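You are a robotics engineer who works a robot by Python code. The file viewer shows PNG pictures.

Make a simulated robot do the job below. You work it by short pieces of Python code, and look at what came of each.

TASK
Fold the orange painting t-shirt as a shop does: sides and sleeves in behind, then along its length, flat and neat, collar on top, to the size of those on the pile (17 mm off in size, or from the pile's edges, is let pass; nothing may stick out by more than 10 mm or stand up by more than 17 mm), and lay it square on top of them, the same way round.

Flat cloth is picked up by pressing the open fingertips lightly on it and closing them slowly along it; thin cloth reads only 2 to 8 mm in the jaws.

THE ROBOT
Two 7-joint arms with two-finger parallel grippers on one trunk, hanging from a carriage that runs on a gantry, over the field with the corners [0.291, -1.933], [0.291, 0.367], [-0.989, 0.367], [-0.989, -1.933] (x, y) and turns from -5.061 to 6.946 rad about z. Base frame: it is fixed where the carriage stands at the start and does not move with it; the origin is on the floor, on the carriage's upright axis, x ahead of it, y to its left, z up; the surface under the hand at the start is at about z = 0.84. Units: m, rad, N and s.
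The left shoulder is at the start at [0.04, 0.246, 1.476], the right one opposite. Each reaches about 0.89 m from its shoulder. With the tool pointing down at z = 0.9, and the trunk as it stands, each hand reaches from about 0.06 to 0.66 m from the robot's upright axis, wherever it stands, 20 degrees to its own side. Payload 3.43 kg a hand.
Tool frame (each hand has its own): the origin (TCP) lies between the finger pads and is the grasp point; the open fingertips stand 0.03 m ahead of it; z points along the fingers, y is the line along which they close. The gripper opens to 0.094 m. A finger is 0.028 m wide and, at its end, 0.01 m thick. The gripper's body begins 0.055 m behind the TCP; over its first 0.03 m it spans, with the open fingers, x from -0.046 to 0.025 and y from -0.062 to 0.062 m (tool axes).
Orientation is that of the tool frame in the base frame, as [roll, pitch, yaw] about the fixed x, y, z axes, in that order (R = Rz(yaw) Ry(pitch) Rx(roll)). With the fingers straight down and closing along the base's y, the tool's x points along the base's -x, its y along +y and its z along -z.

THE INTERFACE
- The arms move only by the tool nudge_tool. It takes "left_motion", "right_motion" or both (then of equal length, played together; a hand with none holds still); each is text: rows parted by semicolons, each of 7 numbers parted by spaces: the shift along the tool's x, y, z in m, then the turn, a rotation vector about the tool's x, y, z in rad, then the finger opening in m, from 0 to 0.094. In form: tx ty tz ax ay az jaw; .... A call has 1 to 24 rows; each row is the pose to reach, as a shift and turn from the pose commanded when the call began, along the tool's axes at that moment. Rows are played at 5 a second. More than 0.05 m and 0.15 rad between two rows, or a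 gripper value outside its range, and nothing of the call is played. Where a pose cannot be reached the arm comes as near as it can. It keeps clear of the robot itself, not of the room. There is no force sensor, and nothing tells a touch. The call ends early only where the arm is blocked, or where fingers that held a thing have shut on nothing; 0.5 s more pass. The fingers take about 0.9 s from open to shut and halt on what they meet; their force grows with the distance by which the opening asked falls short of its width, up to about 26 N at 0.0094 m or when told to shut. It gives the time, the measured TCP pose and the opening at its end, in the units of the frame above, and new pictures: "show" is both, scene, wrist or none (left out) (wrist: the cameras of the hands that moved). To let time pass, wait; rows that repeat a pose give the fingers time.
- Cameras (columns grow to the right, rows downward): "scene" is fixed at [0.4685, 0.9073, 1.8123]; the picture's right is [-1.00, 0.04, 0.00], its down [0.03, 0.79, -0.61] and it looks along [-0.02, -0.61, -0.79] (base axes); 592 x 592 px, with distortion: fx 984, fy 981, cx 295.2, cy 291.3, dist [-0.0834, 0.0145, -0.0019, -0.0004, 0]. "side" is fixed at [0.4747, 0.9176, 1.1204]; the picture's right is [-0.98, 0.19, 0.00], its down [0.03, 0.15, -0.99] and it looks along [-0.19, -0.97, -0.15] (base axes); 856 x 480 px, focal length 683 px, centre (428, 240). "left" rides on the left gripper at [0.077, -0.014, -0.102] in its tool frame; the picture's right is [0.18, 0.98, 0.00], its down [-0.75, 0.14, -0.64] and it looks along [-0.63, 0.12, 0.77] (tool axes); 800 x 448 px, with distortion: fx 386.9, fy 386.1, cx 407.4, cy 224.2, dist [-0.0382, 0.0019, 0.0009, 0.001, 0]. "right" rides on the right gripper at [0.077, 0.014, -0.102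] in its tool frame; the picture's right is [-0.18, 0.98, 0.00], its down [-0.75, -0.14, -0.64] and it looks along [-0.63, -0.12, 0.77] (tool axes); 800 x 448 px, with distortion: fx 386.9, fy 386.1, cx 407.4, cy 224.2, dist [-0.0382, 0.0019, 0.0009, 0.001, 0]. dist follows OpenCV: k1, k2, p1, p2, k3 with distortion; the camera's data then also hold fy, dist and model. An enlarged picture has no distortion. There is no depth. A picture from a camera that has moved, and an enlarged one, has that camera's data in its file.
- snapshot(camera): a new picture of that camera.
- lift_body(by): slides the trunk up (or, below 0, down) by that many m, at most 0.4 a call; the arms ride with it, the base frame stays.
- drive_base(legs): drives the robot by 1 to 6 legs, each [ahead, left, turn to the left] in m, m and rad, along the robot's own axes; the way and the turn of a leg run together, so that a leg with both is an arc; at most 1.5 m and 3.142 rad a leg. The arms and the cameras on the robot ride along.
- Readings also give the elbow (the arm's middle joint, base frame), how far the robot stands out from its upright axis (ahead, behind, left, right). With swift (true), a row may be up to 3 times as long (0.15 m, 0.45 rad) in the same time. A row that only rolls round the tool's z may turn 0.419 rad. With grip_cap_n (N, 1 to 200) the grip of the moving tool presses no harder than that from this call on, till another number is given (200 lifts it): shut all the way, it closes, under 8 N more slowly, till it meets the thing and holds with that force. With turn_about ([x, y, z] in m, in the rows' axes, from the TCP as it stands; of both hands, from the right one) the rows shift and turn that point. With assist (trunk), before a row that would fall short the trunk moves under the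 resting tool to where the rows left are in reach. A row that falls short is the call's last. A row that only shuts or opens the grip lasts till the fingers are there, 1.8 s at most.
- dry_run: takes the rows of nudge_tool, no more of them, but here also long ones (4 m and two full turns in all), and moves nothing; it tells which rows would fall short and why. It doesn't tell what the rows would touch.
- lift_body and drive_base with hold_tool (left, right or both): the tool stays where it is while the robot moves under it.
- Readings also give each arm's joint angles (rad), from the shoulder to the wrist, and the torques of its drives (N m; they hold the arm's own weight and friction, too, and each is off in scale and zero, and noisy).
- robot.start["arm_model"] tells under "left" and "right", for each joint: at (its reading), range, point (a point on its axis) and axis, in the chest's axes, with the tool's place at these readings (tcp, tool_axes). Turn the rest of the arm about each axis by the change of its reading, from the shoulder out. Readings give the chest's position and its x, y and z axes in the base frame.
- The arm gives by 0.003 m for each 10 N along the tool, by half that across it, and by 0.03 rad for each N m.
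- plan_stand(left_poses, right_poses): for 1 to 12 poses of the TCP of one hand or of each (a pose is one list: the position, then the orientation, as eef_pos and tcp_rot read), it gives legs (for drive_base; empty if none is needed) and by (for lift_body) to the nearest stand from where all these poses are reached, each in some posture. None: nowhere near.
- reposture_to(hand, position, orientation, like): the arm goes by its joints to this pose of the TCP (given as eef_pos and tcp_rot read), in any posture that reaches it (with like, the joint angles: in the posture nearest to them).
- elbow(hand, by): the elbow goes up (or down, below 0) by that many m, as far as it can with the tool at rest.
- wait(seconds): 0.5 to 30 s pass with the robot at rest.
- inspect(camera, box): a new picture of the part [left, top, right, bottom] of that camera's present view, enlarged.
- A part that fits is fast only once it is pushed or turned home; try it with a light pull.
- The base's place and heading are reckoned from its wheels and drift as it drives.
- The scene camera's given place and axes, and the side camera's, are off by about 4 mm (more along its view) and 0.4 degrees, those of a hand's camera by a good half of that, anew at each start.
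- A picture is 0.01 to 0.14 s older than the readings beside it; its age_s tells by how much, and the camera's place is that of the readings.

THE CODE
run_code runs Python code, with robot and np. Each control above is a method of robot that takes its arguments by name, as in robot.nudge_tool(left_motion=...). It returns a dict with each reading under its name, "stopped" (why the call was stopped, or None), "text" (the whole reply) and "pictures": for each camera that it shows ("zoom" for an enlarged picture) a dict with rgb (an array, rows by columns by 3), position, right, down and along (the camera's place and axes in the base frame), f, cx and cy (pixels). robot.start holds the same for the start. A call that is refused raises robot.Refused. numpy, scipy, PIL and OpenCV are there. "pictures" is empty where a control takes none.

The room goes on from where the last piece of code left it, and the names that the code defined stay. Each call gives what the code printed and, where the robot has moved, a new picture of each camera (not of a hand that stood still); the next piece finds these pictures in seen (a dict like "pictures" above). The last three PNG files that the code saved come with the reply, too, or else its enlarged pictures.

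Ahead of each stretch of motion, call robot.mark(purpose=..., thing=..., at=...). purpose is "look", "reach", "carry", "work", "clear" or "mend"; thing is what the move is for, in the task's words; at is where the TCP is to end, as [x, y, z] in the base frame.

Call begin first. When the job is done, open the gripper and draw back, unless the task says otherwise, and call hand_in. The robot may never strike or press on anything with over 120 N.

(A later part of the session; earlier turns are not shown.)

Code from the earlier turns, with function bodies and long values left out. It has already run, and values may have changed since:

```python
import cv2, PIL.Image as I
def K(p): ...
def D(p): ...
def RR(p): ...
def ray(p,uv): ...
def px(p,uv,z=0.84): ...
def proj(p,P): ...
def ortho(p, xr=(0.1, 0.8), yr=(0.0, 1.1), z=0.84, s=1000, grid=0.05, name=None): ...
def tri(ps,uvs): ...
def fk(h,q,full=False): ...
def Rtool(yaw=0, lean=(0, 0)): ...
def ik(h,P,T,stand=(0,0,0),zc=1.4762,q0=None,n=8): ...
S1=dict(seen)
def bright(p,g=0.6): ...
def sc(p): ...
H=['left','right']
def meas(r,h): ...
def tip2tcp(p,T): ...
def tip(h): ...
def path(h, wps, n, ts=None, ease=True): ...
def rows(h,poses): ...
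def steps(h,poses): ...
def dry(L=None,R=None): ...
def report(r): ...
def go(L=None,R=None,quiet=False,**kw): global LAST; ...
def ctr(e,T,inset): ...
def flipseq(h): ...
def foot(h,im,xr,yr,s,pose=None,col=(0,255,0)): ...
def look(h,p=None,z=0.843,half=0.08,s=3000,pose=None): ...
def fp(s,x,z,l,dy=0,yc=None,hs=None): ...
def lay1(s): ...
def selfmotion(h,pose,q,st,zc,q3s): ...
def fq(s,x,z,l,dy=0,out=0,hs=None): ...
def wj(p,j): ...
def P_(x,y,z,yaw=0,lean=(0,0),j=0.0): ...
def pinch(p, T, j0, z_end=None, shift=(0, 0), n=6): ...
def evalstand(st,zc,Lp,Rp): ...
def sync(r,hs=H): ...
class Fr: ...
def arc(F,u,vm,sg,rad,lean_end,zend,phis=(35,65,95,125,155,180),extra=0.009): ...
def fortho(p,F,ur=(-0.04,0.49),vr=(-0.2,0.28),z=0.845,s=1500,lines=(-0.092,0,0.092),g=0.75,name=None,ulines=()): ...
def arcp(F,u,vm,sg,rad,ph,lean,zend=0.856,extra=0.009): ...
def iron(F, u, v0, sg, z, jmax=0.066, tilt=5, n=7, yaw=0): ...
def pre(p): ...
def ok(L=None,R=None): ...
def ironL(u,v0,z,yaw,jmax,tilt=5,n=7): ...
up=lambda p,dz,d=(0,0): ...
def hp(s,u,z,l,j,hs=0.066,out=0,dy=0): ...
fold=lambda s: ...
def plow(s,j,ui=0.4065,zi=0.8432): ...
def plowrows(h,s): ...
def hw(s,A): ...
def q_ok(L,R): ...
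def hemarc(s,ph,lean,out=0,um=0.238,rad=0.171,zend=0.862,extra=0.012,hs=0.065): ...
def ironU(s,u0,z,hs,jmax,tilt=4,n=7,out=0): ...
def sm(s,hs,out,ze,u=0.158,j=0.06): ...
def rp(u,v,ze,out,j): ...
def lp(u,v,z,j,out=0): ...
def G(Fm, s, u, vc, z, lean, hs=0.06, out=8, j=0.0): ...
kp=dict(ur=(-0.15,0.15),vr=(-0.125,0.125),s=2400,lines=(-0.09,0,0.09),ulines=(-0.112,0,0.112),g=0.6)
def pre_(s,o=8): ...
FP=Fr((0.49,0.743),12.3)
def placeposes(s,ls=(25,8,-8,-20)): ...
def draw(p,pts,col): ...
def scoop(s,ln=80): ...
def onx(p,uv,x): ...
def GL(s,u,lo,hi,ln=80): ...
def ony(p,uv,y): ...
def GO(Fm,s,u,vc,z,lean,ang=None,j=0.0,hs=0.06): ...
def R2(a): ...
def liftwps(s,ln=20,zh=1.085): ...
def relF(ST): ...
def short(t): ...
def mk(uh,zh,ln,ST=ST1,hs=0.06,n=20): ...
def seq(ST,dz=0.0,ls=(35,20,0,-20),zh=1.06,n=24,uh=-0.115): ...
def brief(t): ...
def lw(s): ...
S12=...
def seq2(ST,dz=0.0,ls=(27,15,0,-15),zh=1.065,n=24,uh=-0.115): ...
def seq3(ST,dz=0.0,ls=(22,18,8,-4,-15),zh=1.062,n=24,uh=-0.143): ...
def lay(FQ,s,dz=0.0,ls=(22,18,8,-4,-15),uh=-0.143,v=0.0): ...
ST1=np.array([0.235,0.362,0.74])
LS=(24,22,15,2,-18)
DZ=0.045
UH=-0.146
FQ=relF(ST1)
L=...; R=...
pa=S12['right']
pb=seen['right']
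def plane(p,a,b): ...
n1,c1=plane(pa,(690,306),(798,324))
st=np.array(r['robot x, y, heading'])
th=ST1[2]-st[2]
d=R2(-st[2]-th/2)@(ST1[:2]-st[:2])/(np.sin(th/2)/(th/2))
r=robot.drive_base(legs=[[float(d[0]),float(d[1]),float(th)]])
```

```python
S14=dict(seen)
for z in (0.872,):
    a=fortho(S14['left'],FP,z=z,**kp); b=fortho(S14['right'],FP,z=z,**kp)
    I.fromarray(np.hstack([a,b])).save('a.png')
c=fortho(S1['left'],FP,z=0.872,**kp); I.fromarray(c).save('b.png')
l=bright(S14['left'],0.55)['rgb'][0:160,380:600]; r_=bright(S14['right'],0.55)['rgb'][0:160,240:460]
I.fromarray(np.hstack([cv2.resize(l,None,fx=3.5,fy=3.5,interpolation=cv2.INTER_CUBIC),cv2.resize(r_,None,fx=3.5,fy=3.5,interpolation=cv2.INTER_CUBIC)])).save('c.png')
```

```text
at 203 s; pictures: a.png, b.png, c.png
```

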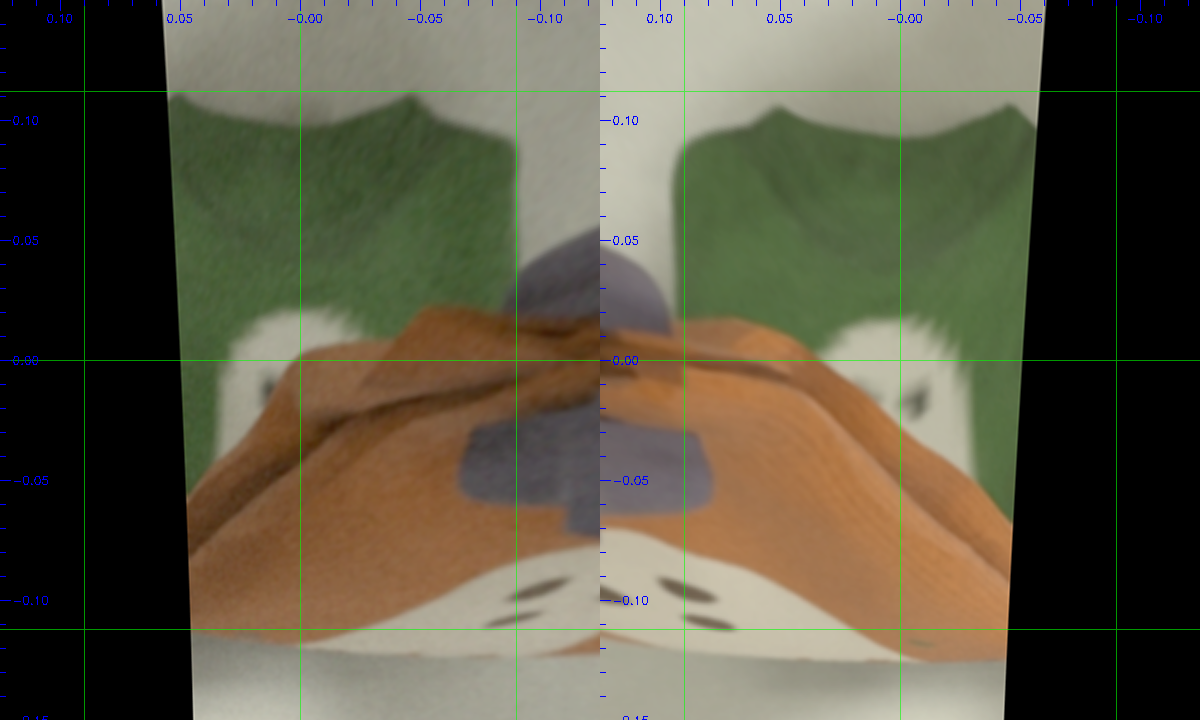

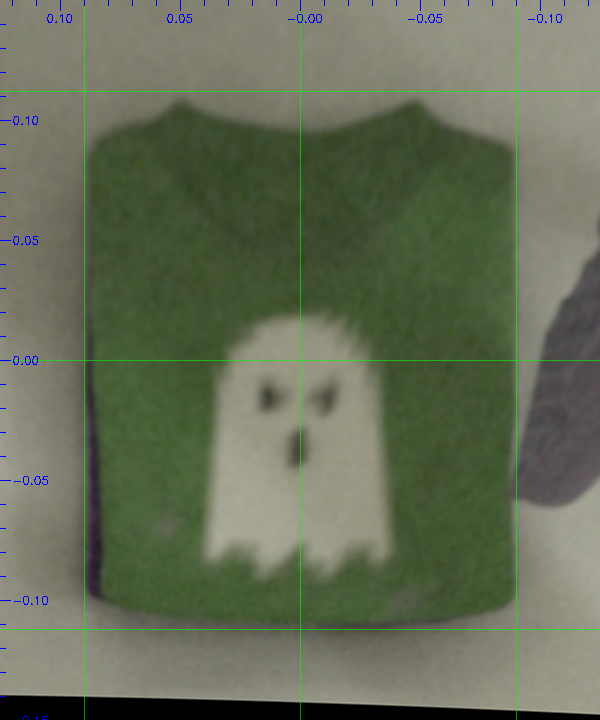

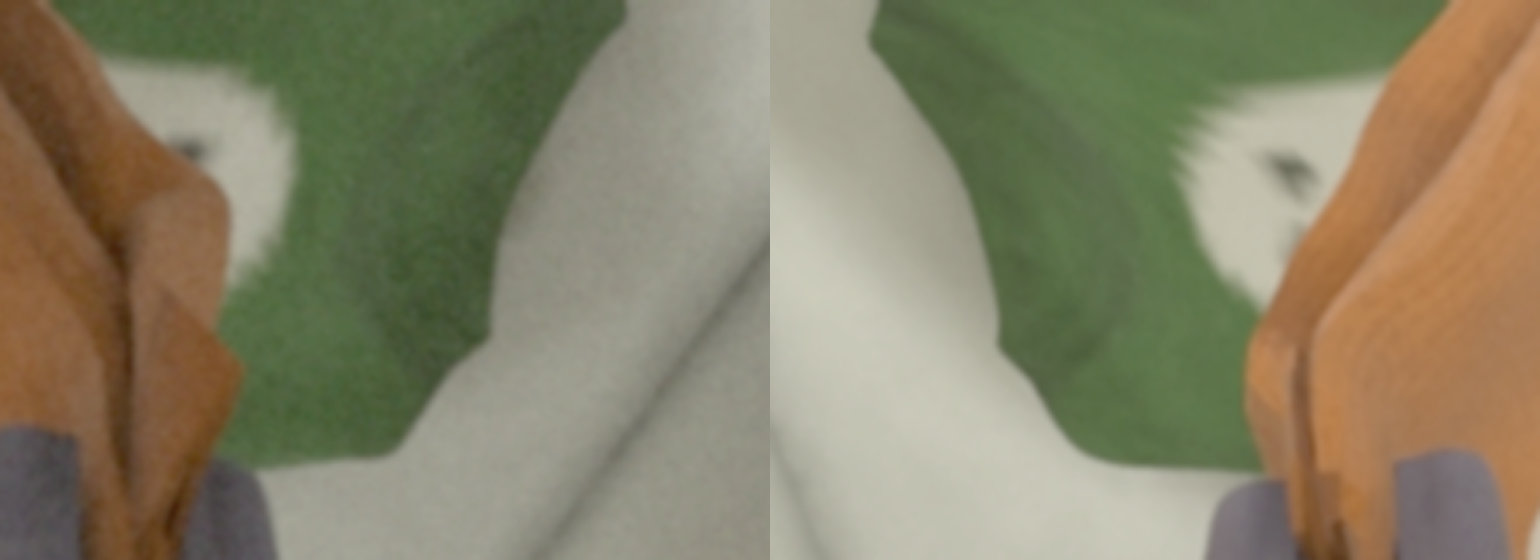

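```python
pl,pr=S14['left'],S14['right']
def blob(p,c,r=7):
    g=p['rgb'].astype(float).mean(2); x,y=c; w=g[y-10:y+11,x-4:x+5]; m=np.clip((np.percentile(w,85)+w.min())/2-w,0,None)
    yy,xx=np.mgrid[y-10:y+11,x-4:x+5]; return (float((m*xx).sum()/m.sum()),float((m*yy).sum()/m.sum()))
for nm,a,b in (('mouth',(325,143),(491,133)),('left eye',(335,152),(481,168)),('right eye',(335,182),(477,140))):
    a=blob(pl,a); b=blob(pr,b); P,e=tri([pl,pr],[a,b]); print(nm,np.round(a,1),np.round(b,1),FP.uv(P[:2]).round(4),P[2].round(4),np.round(e,4))
for nm,a,b in (('tipL',(380+627/3.5,12/3.5),(240+(1000-770)/3.5,345/3.5)),('tipR',(380+492/3.5,340/3.5),(240+(868-770)/3.5,40/3.5))):
    P,e=tri([pl,pr],[a,b]); print(nm,FP.uv(P[:2]).round(4),P[2].round(4),np.round(e,4))
# the same print on the pile, and on the flat orange shirt at the start
print(np.degrees(np.arctan2(*(tip('left')-tip('right'))[[1,0]]))-90)
za=robot.inspect(camera='left',box=[250,0,500,280])['pictures']['zoom']; zb=robot.inspect(camera='right',box=[320,0,570,280])['pictures']['zoom']
I.fromarray(np.hstack([bright(za,0.6)['rgb'],bright(zb,0.6)['rgb']])).save('a.png')
```

```text
mouth [324.6 145.2] [490.3 133.5] [-0.1383 -0.0012] 0.9806 [0.0013 0.0013]
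left eye [336.2 152.2] [480.1 167.9] [-0.137   0.0101] 1.0021 [0.0012 0.0012]
right eye [336.1 181.6] [477.8 140.2] [-0.1367 -0.0122] 1.003 [0.0014 0.0014]
tipL [0.1087 0.0523] 0.871 [0.0026 0.0026]
tipR [ 0.1086 -0.0462] 0.873 [0.0026 0.0026]
9.28314740720316
at 204 s; pictures: a.png
```

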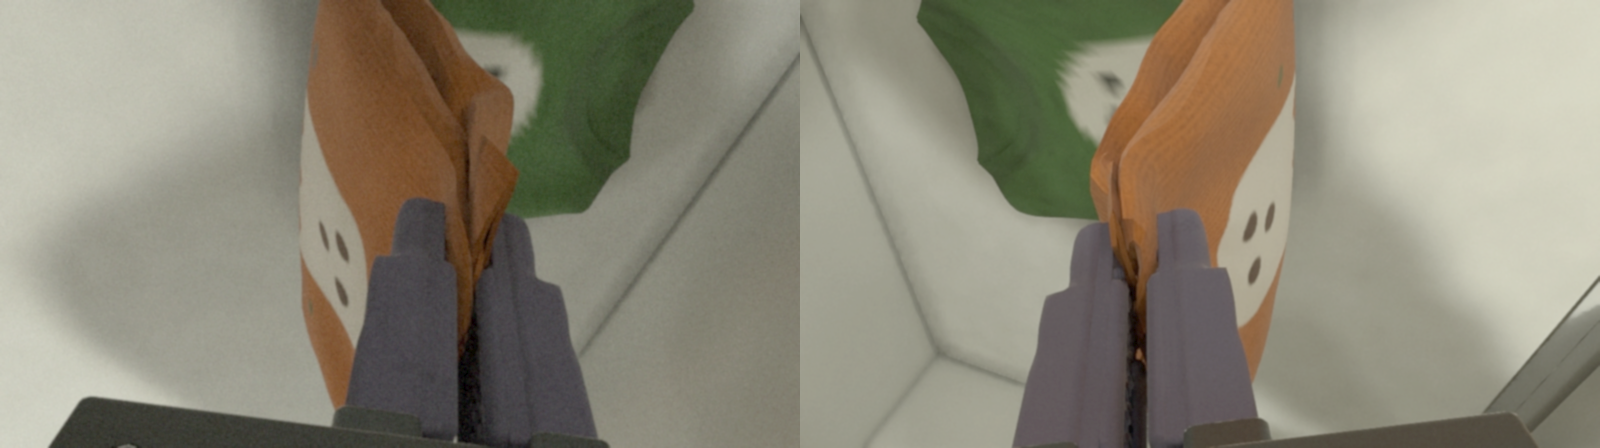

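```python
VP=0.0035
def lay(s,le=-18,ue=0.041):
    return [GO(FP,s,-0.134,VP,1.040,22),GO(FP,s,-0.066,VP,1.014,15,-22),GO(FP,s,0.000,VP,0.960,1,-55),GO(FP,s,ue,VP,0.897,le,-90)]
for le in (-18,-22,-26,-30):
    L=path('left',lay(1,le),22,[3,8,13,18.5]); R=path('right',lay(-1,le),22,[3,8,13,18.5]); print(le,brief(q_ok(L,R)))
ST=np.array([0.2462,0.3656,0.73])
for le in (-18,-26):
  for s,h in ((1,'left'),(-1,'right')):
    p_,T_,j_=lay(s,le)[-1]; q,e1,e2,m,el=ik(h,tip2tcp(p_,T_),T_,ST,1.521,np.array([1.0,0.2,-1.5,0.9,-1.0,-0.2,0.5]))
    print(le,h,q.round(2),round(e1,4),el.round(3),'wrist',(p_-0.22*T_[:,2]).round(3),'top',(p_-0.29*T_[:,2]).round(3))
```

```text
-18 OK
-22 OK
-26 l 22-22(1) is stretched 0.004
-30 l 19-22(4) can't take tha 0.009
-18 left [ 1.1  -0.13 -2.57  0.35 -0.94  0.78  0.34] 0.004 [0.365 0.721 1.346] wrist [0.57  0.857 1.104] top [0.589 0.871 1.17 ]
-18 right [ 0.99 -0.09 -1.77  0.61 -0.99  0.12  1.24] 0.0 [0.605 0.439 1.333] wrist [0.62  0.682 1.104] top [0.643 0.677 1.17 ]
-26 left [ 1.11 -0.14 -2.57  0.37 -1.    0.79  0.34] 0.0186 [0.368 0.72  1.349] wrist [0.597 0.863 1.093] top [0.625 0.879 1.155]
-26 right [ 1.06 -0.19 -2.24  0.5  -0.75  0.65  1.52] 0.0 [0.588 0.46  1.345] wrist [0.648 0.688 1.093] top [0.68  0.685 1.155]
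at 204 s; pictures: scene, side
```

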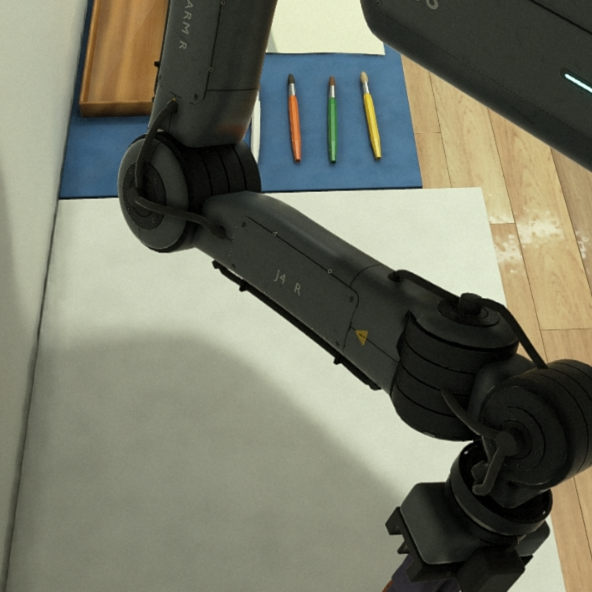

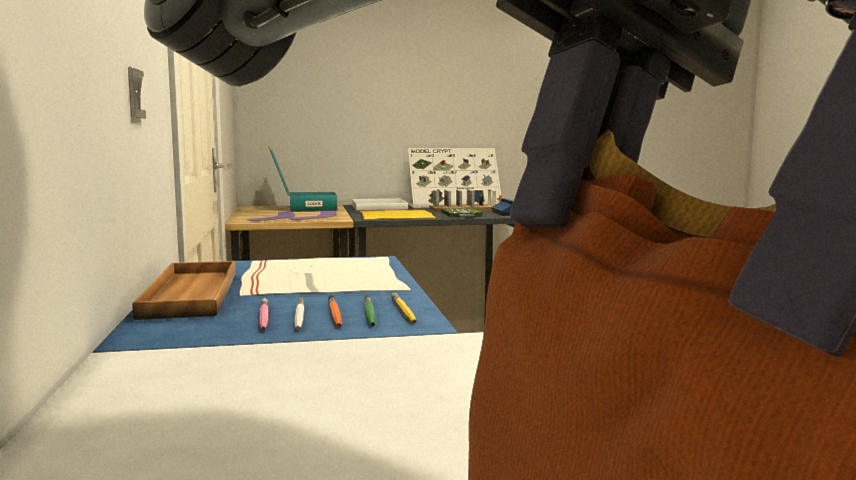

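```python
L=path('left',lay(1),24,[3,8,13,18.5]); R=path('right',lay(-1),24,[3,8,13,18.5])
if ok(L,R):
    robot.mark(purpose='carry',thing='orange painting t-shirt',at=[float(v) for v in (tip2tcp(*L[-1][:2])+tip2tcp(*R[-1][:2]))/2])
    r=go(L,R,show='both'); S15=r['pictures']; print(r['left_elbow'],r['right_elbow'])
    a=fortho(S15['left'],FP,z=0.89,**kp); b=fortho(S15['right'],FP,z=0.89,**kp)
    I.fromarray(np.hstack([a,b])).save('a.png')
```

```text
left max step [0.019 0.053]
right max step [0.02  0.053]
every row is in reach
t 210.2 stopped None chest [0.247, 0.3664, 1.5213]
left tip [0.513  0.8123 0.8989] err mm [ 2.4 -0.1  1.8] rot err [-0.003 -0.     0.   ] jaw 0.0087 q [0.89, -0.052, -0.323, 0.087, -0.805, -1.206, -1.134] tq [27.03, -0.8, 0.29, 5.29, -0.3, -0.31, 0.07]
right tip [0.5489 0.699  0.8983] err mm [1.1 1.1 1.2] rot err [0.003 0.003 0.004] jaw 0.0074 q [0.483, -0.204, -0.234, 0.709, -0.86, -1.222, 0.087] tq [16.42, -3.28, 0.49, 6.55, -0.23, 0.07, -0.16]
[0.34, 0.743, 1.332] [0.525, 0.387, 1.243]
at 210 s; pictures: scene, right, left, side, a.png
```

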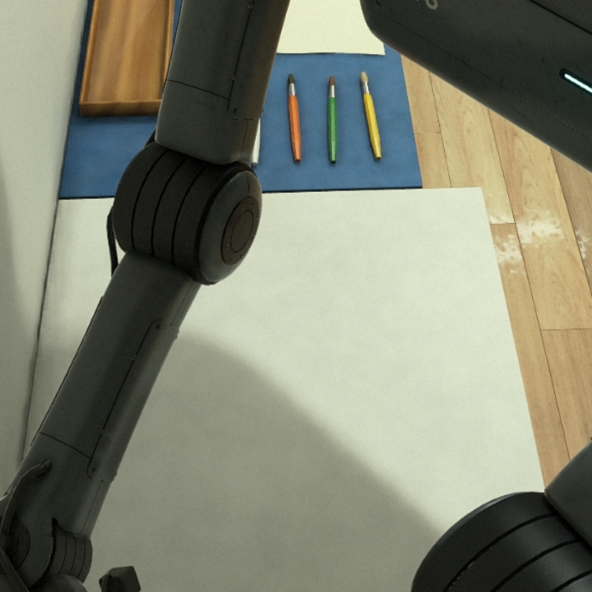

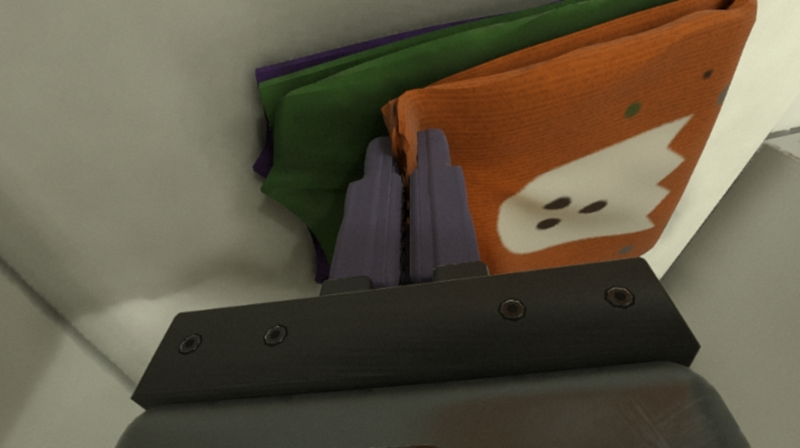

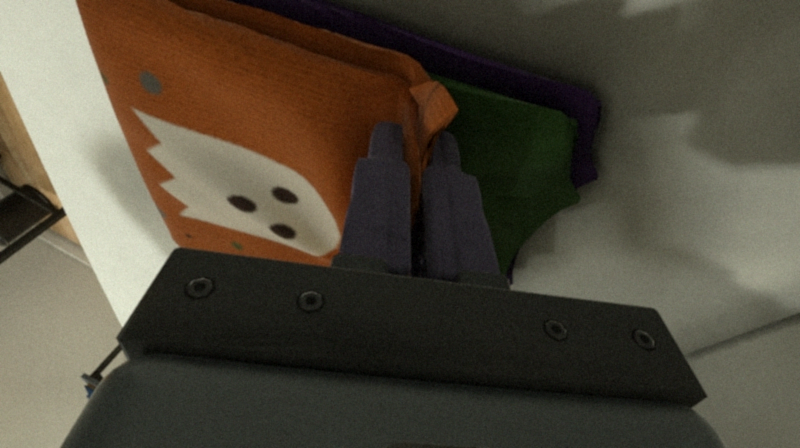

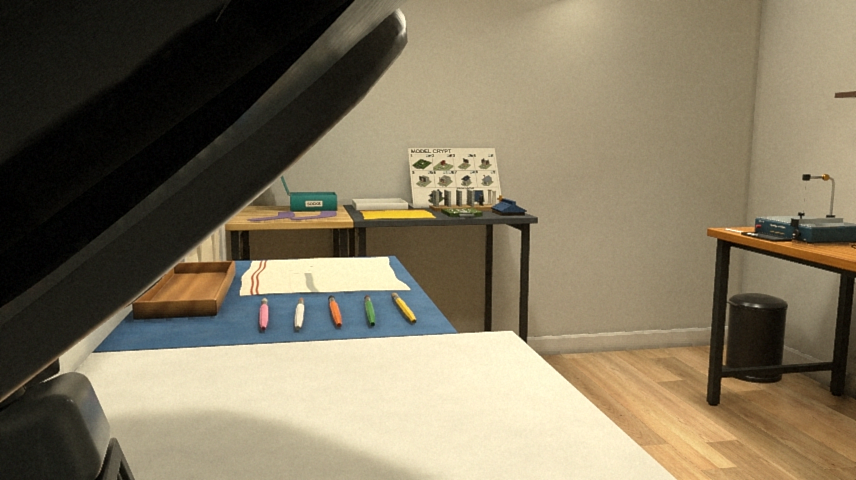

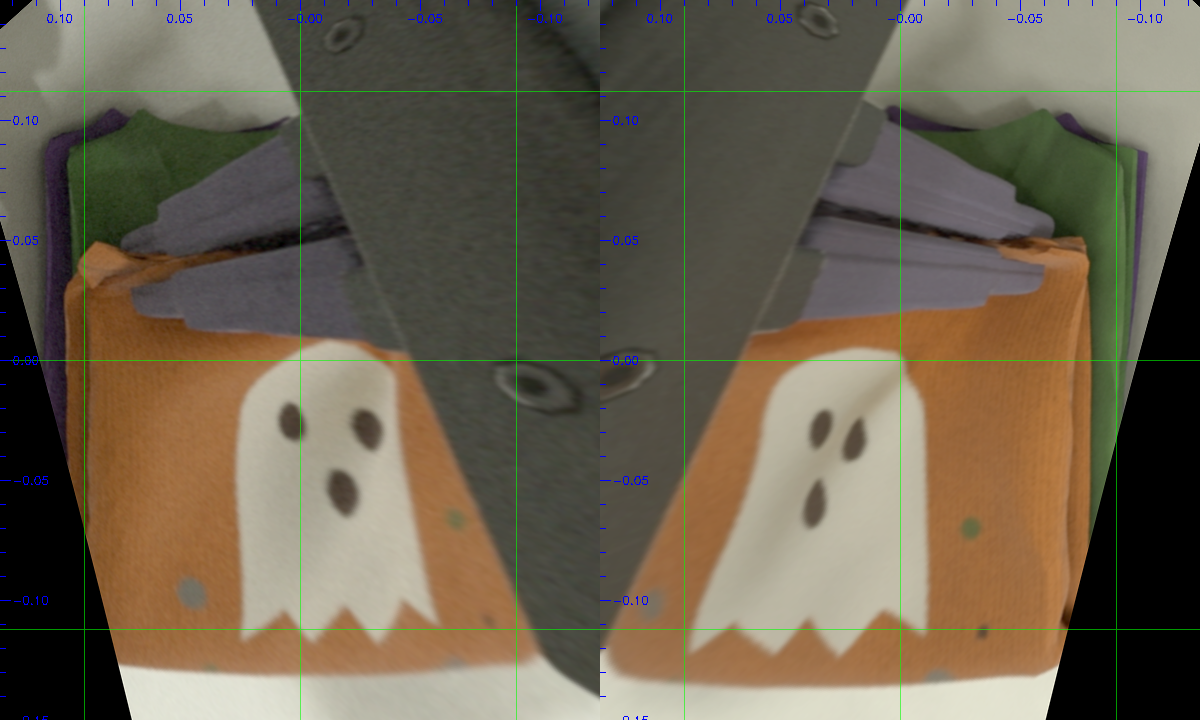

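```python
pl,pr=S15['left'],S15['right']
def uvz(P): return np.r_[FP.uv(P[:2]),P[2]].round(4)
pairs={'mouth':((242,204),(593,207)),'left eye':((285,195),(548,223)),'right eye':((282,232),(557,203)),
 'ghost L corner':((131,107),(654,224)),'ghost tooth2':((147,150),(668,192)),'ghost tooth3':((160,185),(683,158)),'ghost R corner':((181,216),(692,114)),
 'blue spot':((151,82),(626,250)),'green spot':((236,245),(633,109)),'dark spot':((190,236),(707,74))}
for k,(a,b) in pairs.items():
    P,e=tri([pl,pr],[a,b]); print(k,uvz(P),np.round(e[0],4))
print('cams',uvz(pl['position']),uvz(pr['position']))
for z in (0.88,0.89,0.90):
    print(z,'L',[uvz(P)[:2].tolist() for P in px(pl,[(78,3),(104,80),(140,160),(176,242)],z)])
    print(z,'R',[uvz(P)[:2].tolist() for P in px(pr,[(756,15),(728,92),(690,178),(655,245)],z)])
za=robot.inspect(camera='left',box=[40,0,440,260])['pictures']['zoom']; zb=robot.inspect(camera='right',box=[380,0,780,260])['pictures']['zoom']
I.fromarray(bright(za,0.6)['rgb']).save('a.png'); I.fromarray(bright(zb,0.6)['rgb']).save('b.png')
```

```text
mouth [-0.0389  0.0069  0.909 ] 0.0009
left eye [-0.0188  0.0166  0.901 ] 0.0008
right eye [-0.0179 -0.005   0.9071] 0.0007
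ghost L corner [-0.0885  0.0458  0.9108] 0.0005
ghost tooth2 [-0.09    0.0203  0.9099] 0.0005
ghost tooth3 [-0.0905 -0.0038  0.9098] 0.0005
ghost R corner [-0.0873 -0.0299  0.9071] 0.0008
blue spot [-0.073   0.0627  0.9102] 0.0011
green spot [-0.0544 -0.0425  0.9032] 0.0006
dark spot [-0.0874 -0.0498  0.9063] 0.001
cams [0.0609 0.157  1.0174] [ 0.0718 -0.1495  1.0172]
0.88 L [[-0.1406, 0.0682], [-0.144, 0.0267], [-0.141, -0.0296], [-0.1389, -0.1153]]
0.88 R [[-0.1465, -0.0511], [-0.1514, -0.0061], [-0.1529, 0.0626], [-0.1487, 0.1375]]
0.89 L [[-0.1259, 0.0747], [-0.1291, 0.0362], [-0.1263, -0.016], [-0.1244, -0.0955]]
0.89 R [[-0.1306, -0.0583], [-0.1351, -0.0166], [-0.1365, 0.0471], [-0.1326, 0.1166]]
0.9 L [[-0.1113, 0.0811], [-0.1141, 0.0456], [-0.1116, -0.0024], [-0.1098, -0.0757]]
0.9 R [[-0.1147, -0.0655], [-0.1188, -0.027], [-0.1201, 0.0316], [-0.1166, 0.0957]]
at 210 s; pictures: a.png, b.png
```

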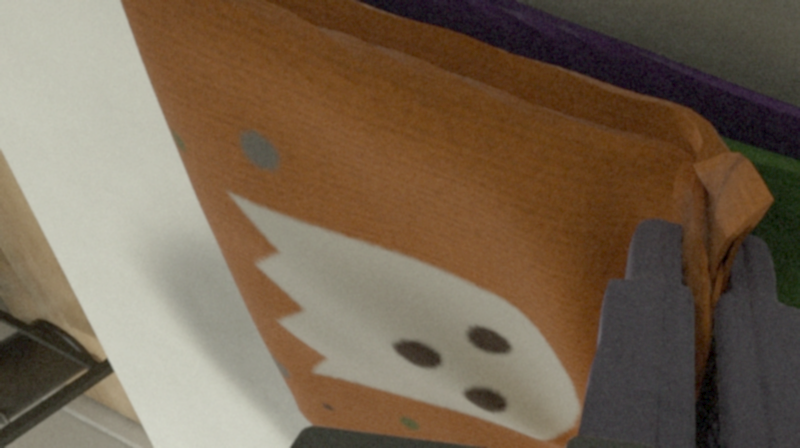

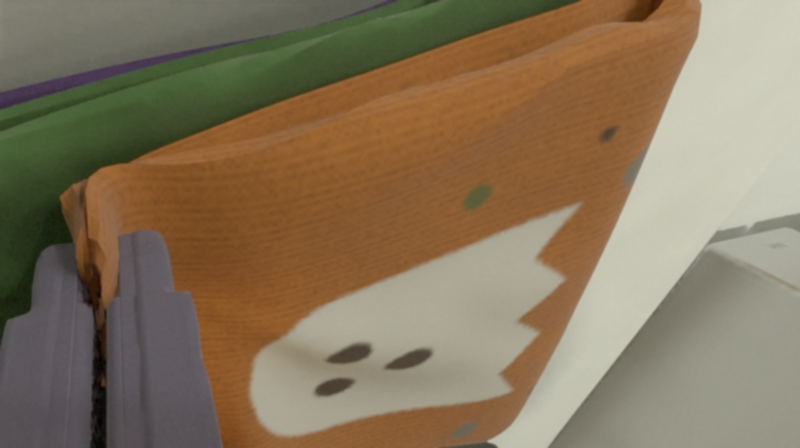

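```python
def GN(s,un,vc,z,lean,j,hs=0.06,out=8):
    # pose from the place of the near (-u) fingertip's inner edge
    a=np.radians(lean); return G(FP,s,un+j/2*np.cos(a),vc,z+j/2*np.sin(a),lean,hs,out,j)
V2=-0.003
def pull(s,dz=0): return [GO(FP,s,0.046,0.0005,0.912+dz,-17,-85),GO(FP,s,0.050,V2,0.910+dz,-18,-88),GO(FP,s,0.050,V2,0.896+dz,-20,-90)]
def rel(s,dz=0):
    un=0.050-s*0.006-0.004
    return [GN(s,un,V2,0.897+dz,-16,0.02),GN(s,un+0.002,V2,0.897+dz,-6,0.06),GN(s,un+0.005,V2,0.897+dz,4,0.094),GN(s,0.085,V2,0.892+dz,8,0.06),GN(s,0.105,V2,0.892+dz,8,0.04)]
for dz in (0.0,0.03,0.05,0.07,0.09,0.12):
    o=[]
    for s,h in ((1,'left'),(-1,'right')):
        o.append(path(h,[GO(FP,s,0.041,VP,0.897+dz,-18,-90)]+pull(s,dz)+rel(s,dz),24,[5,7,9,11,13,16,19,22,24],ease=False))
    print(dz,brief(q_ok(*o)))
```

```text
0.0 OK
0.03 OK
0.05 OK
0.07 OK
0.09 OK
0.12 OK
at 210 s; pictures: scene, side
```

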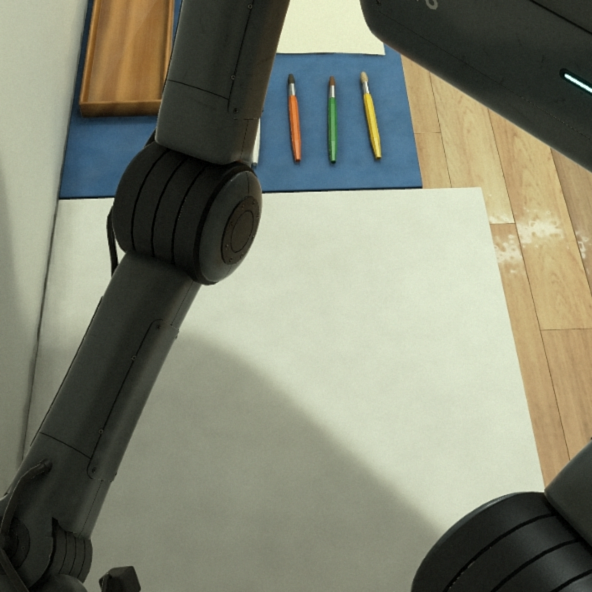

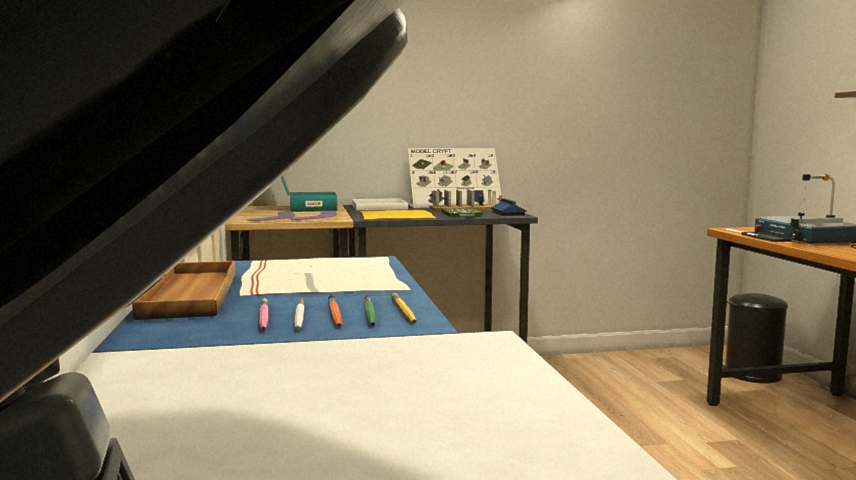

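```python
def pull(s): return [GO(FP,s,0.044,0.001,0.912,-16,-85),GO(FP,s,0.049,V2,0.911,-16,-88),GO(FP,s,0.049,V2,0.897,-18,-90)]
L=path('left',pull(1),7,[2,4.5,7]); R=path('right',pull(-1),7,[2,4.5,7])
if ok(L,R):
    robot.mark(purpose='carry',thing='orange painting t-shirt',at=[float(v) for v in (tip2tcp(*L[-1][:2])+tip2tcp(*R[-1][:2]))/2])
    r=go(L,R,show='wrist'); S16=r['pictures']
    a=fortho(S16['left'],FP,z=0.89,**kp); b=fortho(S16['right'],FP,z=0.89,**kp)
    I.fromarray(np.hstack([a,b])).save('a.png')
```

```text
left max step [0.007 0.016]
right max step [0.008 0.016]
every row is in reach
t 212.3 stopped None chest [0.2472, 0.3665, 1.5209]
left tip [0.5221 0.8083 0.8985] err mm [2.1 0.4 1.5] rot err [ 0.    -0.002 -0.002] jaw 0.0087 q [0.824, -0.056, -0.255, 0.213, -0.749, -1.304, -1.18] tq [27.32, -0.23, -0.01, 5.93, -0.23, -0.37, 0.08]
right tip [0.5596 0.6939 0.8985] err mm [2.4 0.7 1.5] rot err [ 0.001 -0.001  0.001] jaw 0.0072 q [0.485, -0.19, -0.22, 0.717, -0.878, -1.229, 0.087] tq [15.83, -4.01, 0.53, 6.23, -0.42, 0.07, -0.19]
at 213 s; pictures: scene, right, left, side, a.png
```

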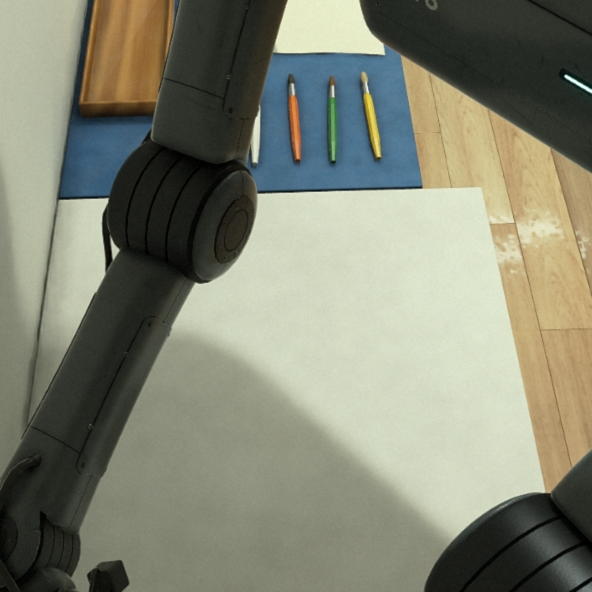

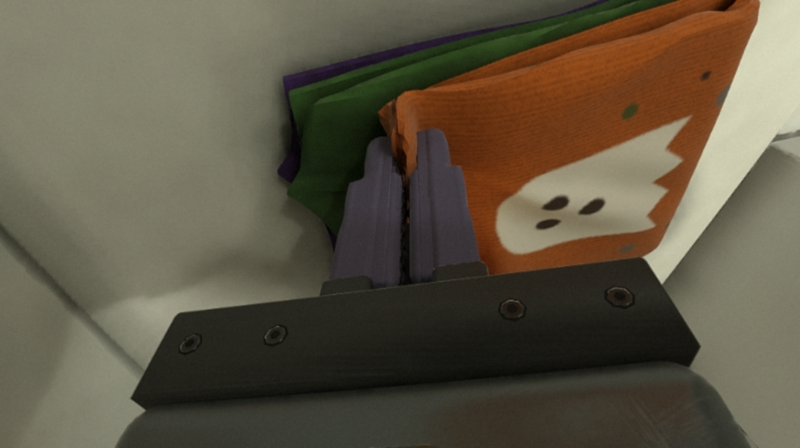

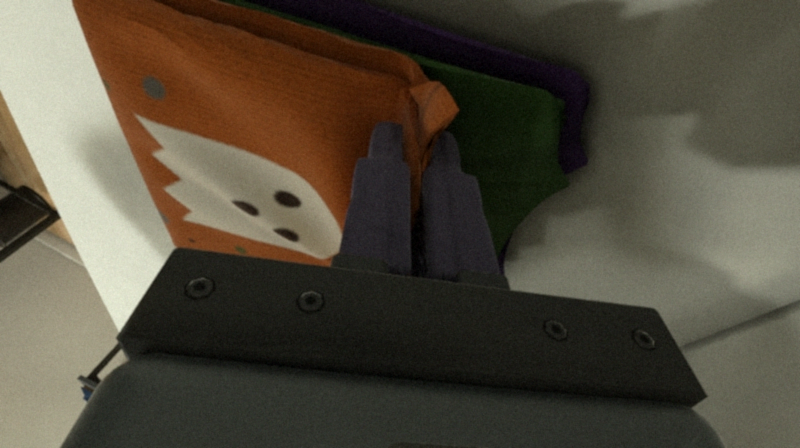

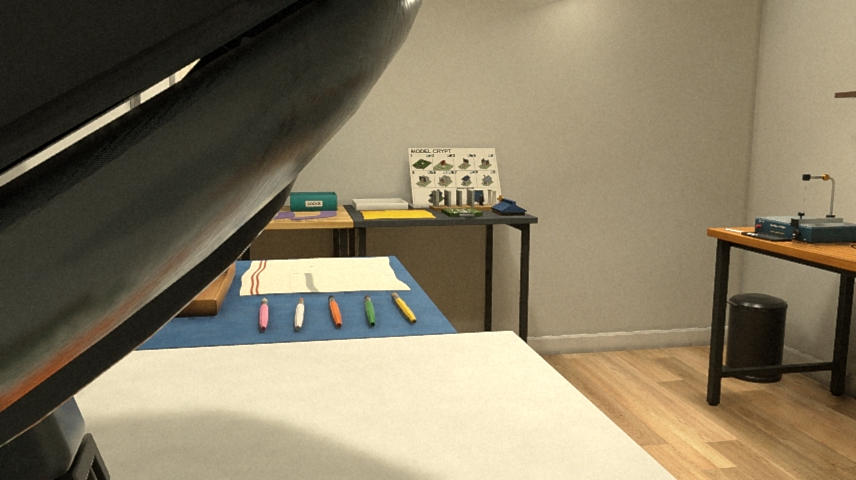

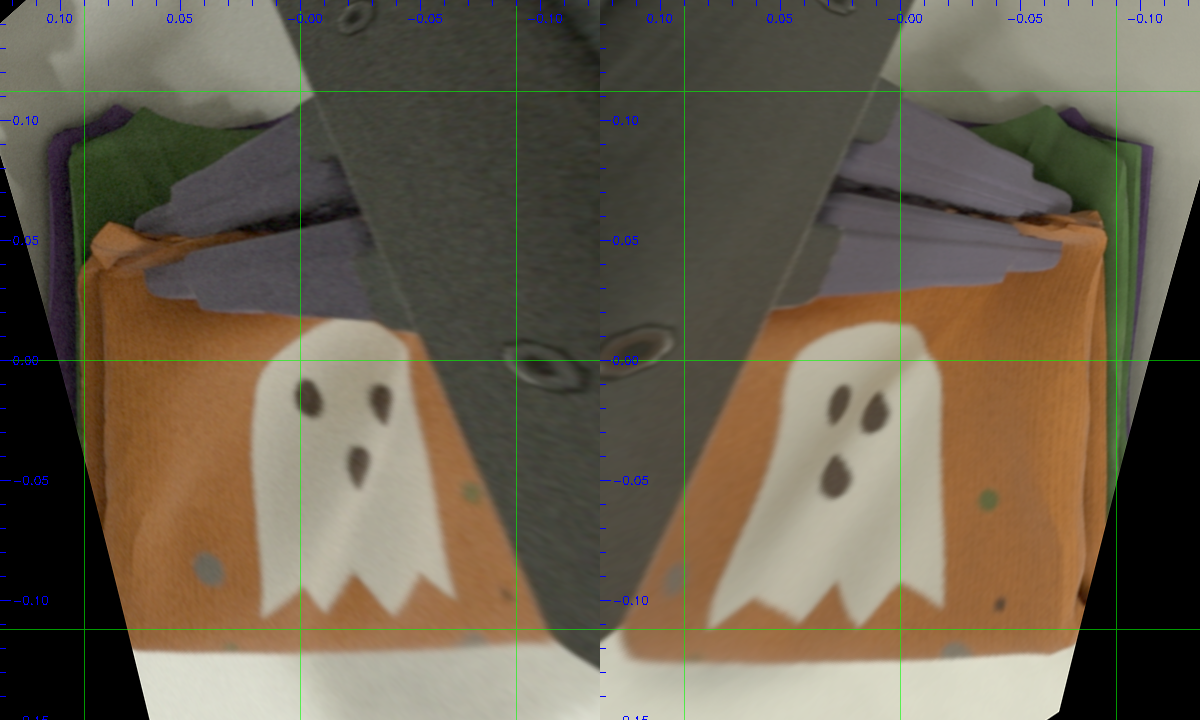

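```python
def relrows(s,h):
    uc=0.049-s*0.006; a=np.radians(-18); un=uc-0.009*np.cos(a); zn=0.897-0.009*np.sin(a)
    out=[GO(FP,s,0.049,V2,0.897,-18,-90,j=0.018)]
    for t in np.arange(1,11)/10:
        out.append(GN(s,un+0.004*t,V2,zn+0.004*t,-18+24*t,0.018+0.076*t))
    return out
L=relrows(1,'left'); R=relrows(-1,'right')
if ok(L,R):
    robot.mark(purpose='clear',thing='orange painting t-shirt',at=[float(v) for v in (tip2tcp(*L[-1][:2])+tip2tcp(*R[-1][:2]))/2])
    r=go(L,R,show='wrist'); S17=r['pictures']
    a=fortho(S17['left'],FP,z=0.89,**kp); b=fortho(S17['right'],FP,z=0.89,**kp)
    I.fromarray(np.hstack([a,b])).save('a.png')
```

```text
left max step [0.004 0.042]
right max step [0.004 0.042]
every row is in reach
t 220.8 stopped None chest [0.2468, 0.3662, 1.5209]
left tip [0.5612 0.8166 0.9087] err mm [ 0.2 -0.3  0.1] rot err [ 0.     0.003 -0.003] jaw 0.094 q [0.536, 0.103, -0.33, 0.846, -0.977, -1.066, -0.925] tq [26.54, -1.11, 1.65, 8.32, -0.13, 0.09, 0.07]
right tip [0.5978 0.701  0.9085] err mm [-0.5 -1.1 -0.1] rot err [-0.001  0.001  0.002] jaw 0.0935 q [0.4, -0.005, -0.698, 1.1, -0.571, -1.187, 0.173] tq [16.2, -3.5, 2.29, 8.12, 0.24, 0.25, -0.19]
at 221 s; pictures: scene, right, left, side, a.png
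```

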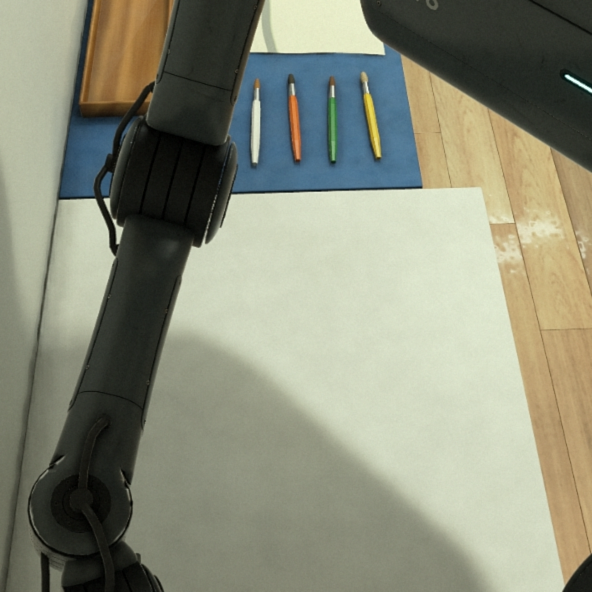

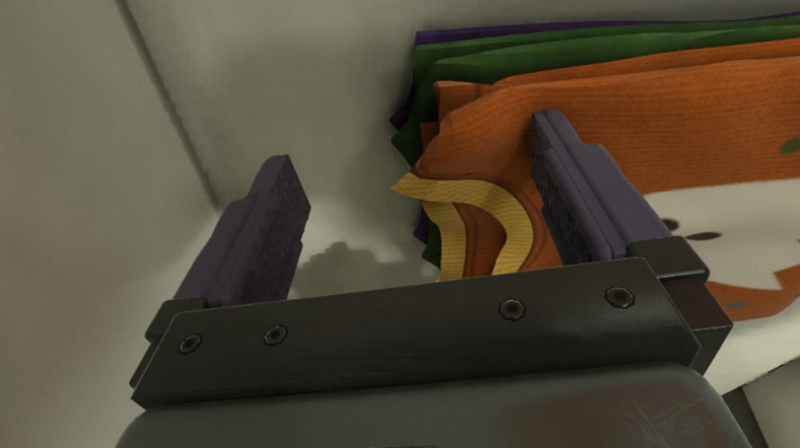

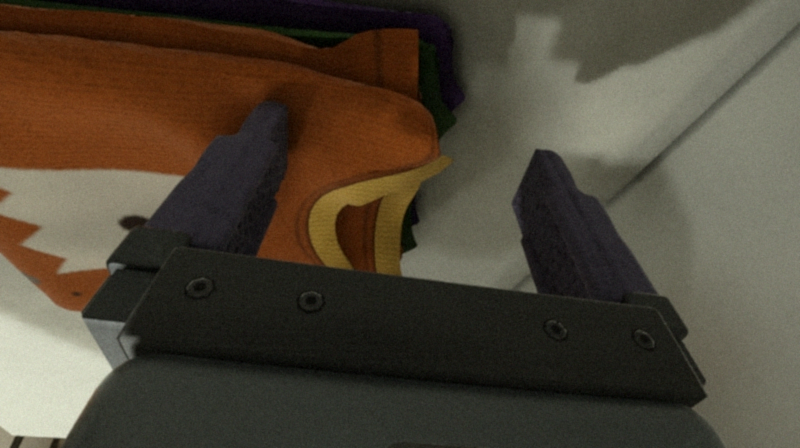

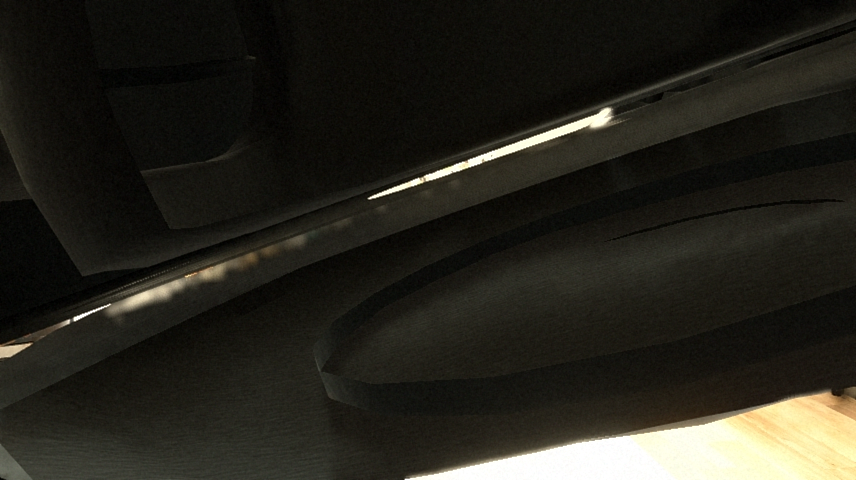

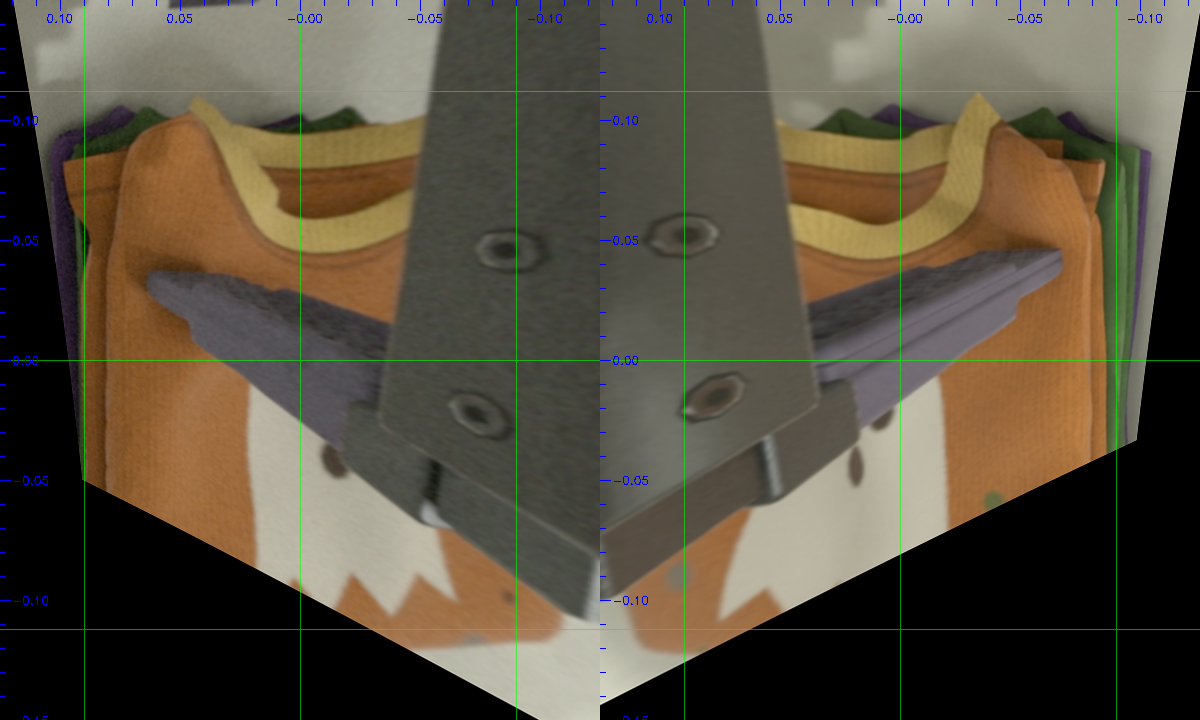

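```python
pl,pr=S17['left'],S17['right']
print('cams',uvz(pl['position']),uvz(pr['position']))
za=robot.inspect(camera='left',box=[200,0,520,290])['pictures']['zoom']; zb=robot.inspect(camera='right',box=[330,0,650,290])['pictures']['zoom']
I.fromarray(cv2.resize(bright(za,0.55)['rgb'],None,fx=2,fy=2,interpolation=cv2.INTER_CUBIC)).save('a.png'); I.fromarray(cv2.resize(bright(zb,0.6)['rgb'],None,fx=2,fy=2,interpolation=cv2.INTER_CUBIC)).save('b.png')
for z in (0.89,0.895,0.9,0.905,0.91):
    a=px(pl,[(308,222),(375,245),(402,235),(450,160)],z); b=px(pr,[(534,232),(467,238),(441,240),(391,187)],z)
    print(z,[uvz(P)[:2].tolist() for P in a],'|',[uvz(P)[:2].tolist() for P in b])
```

```text
cams [0.0591 0.1504 1.027 ] [ 0.0692 -0.1577  1.0271]
0.89 [[0.045, -0.0057], [0.0821, -0.022], [0.096, -0.0118], [0.1089, 0.0435]] | [[0.0419, 0.0075], [0.0775, 0.0094], [0.0919, 0.0099], [0.1114, -0.0331]]
0.895 [[0.0455, 0.0], [0.0812, -0.0157], [0.0946, -0.0059], [0.1071, 0.0474]] | [[0.0429, 0.0015], [0.0772, 0.0033], [0.0911, 0.0038], [0.1098, -0.0376]]
0.9 [[0.046, 0.0057], [0.0804, -0.0094], [0.0933, 0.0], [0.1053, 0.0513]] | [[0.0439, -0.0046], [0.0769, -0.0028], [0.0903, -0.0023], [0.1083, -0.0422]]
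0.905 [[0.0465, 0.0114], [0.0796, -0.0031], [0.0919, 0.0059], [0.1035, 0.0552]] | [[0.0449, -0.0106], [0.0766, -0.0089], [0.0895, -0.0084], [0.1067, -0.0467]]
0.91 [[0.047, 0.0171], [0.0787, 0.0032], [0.0906, 0.0119], [0.1016, 0.0591]] | [[0.0459, -0.0166], [0.0763, -0.015], [0.0886, -0.0145], [0.1052, -0.0513]]
at 221 s; pictures: a.png, b.png
```

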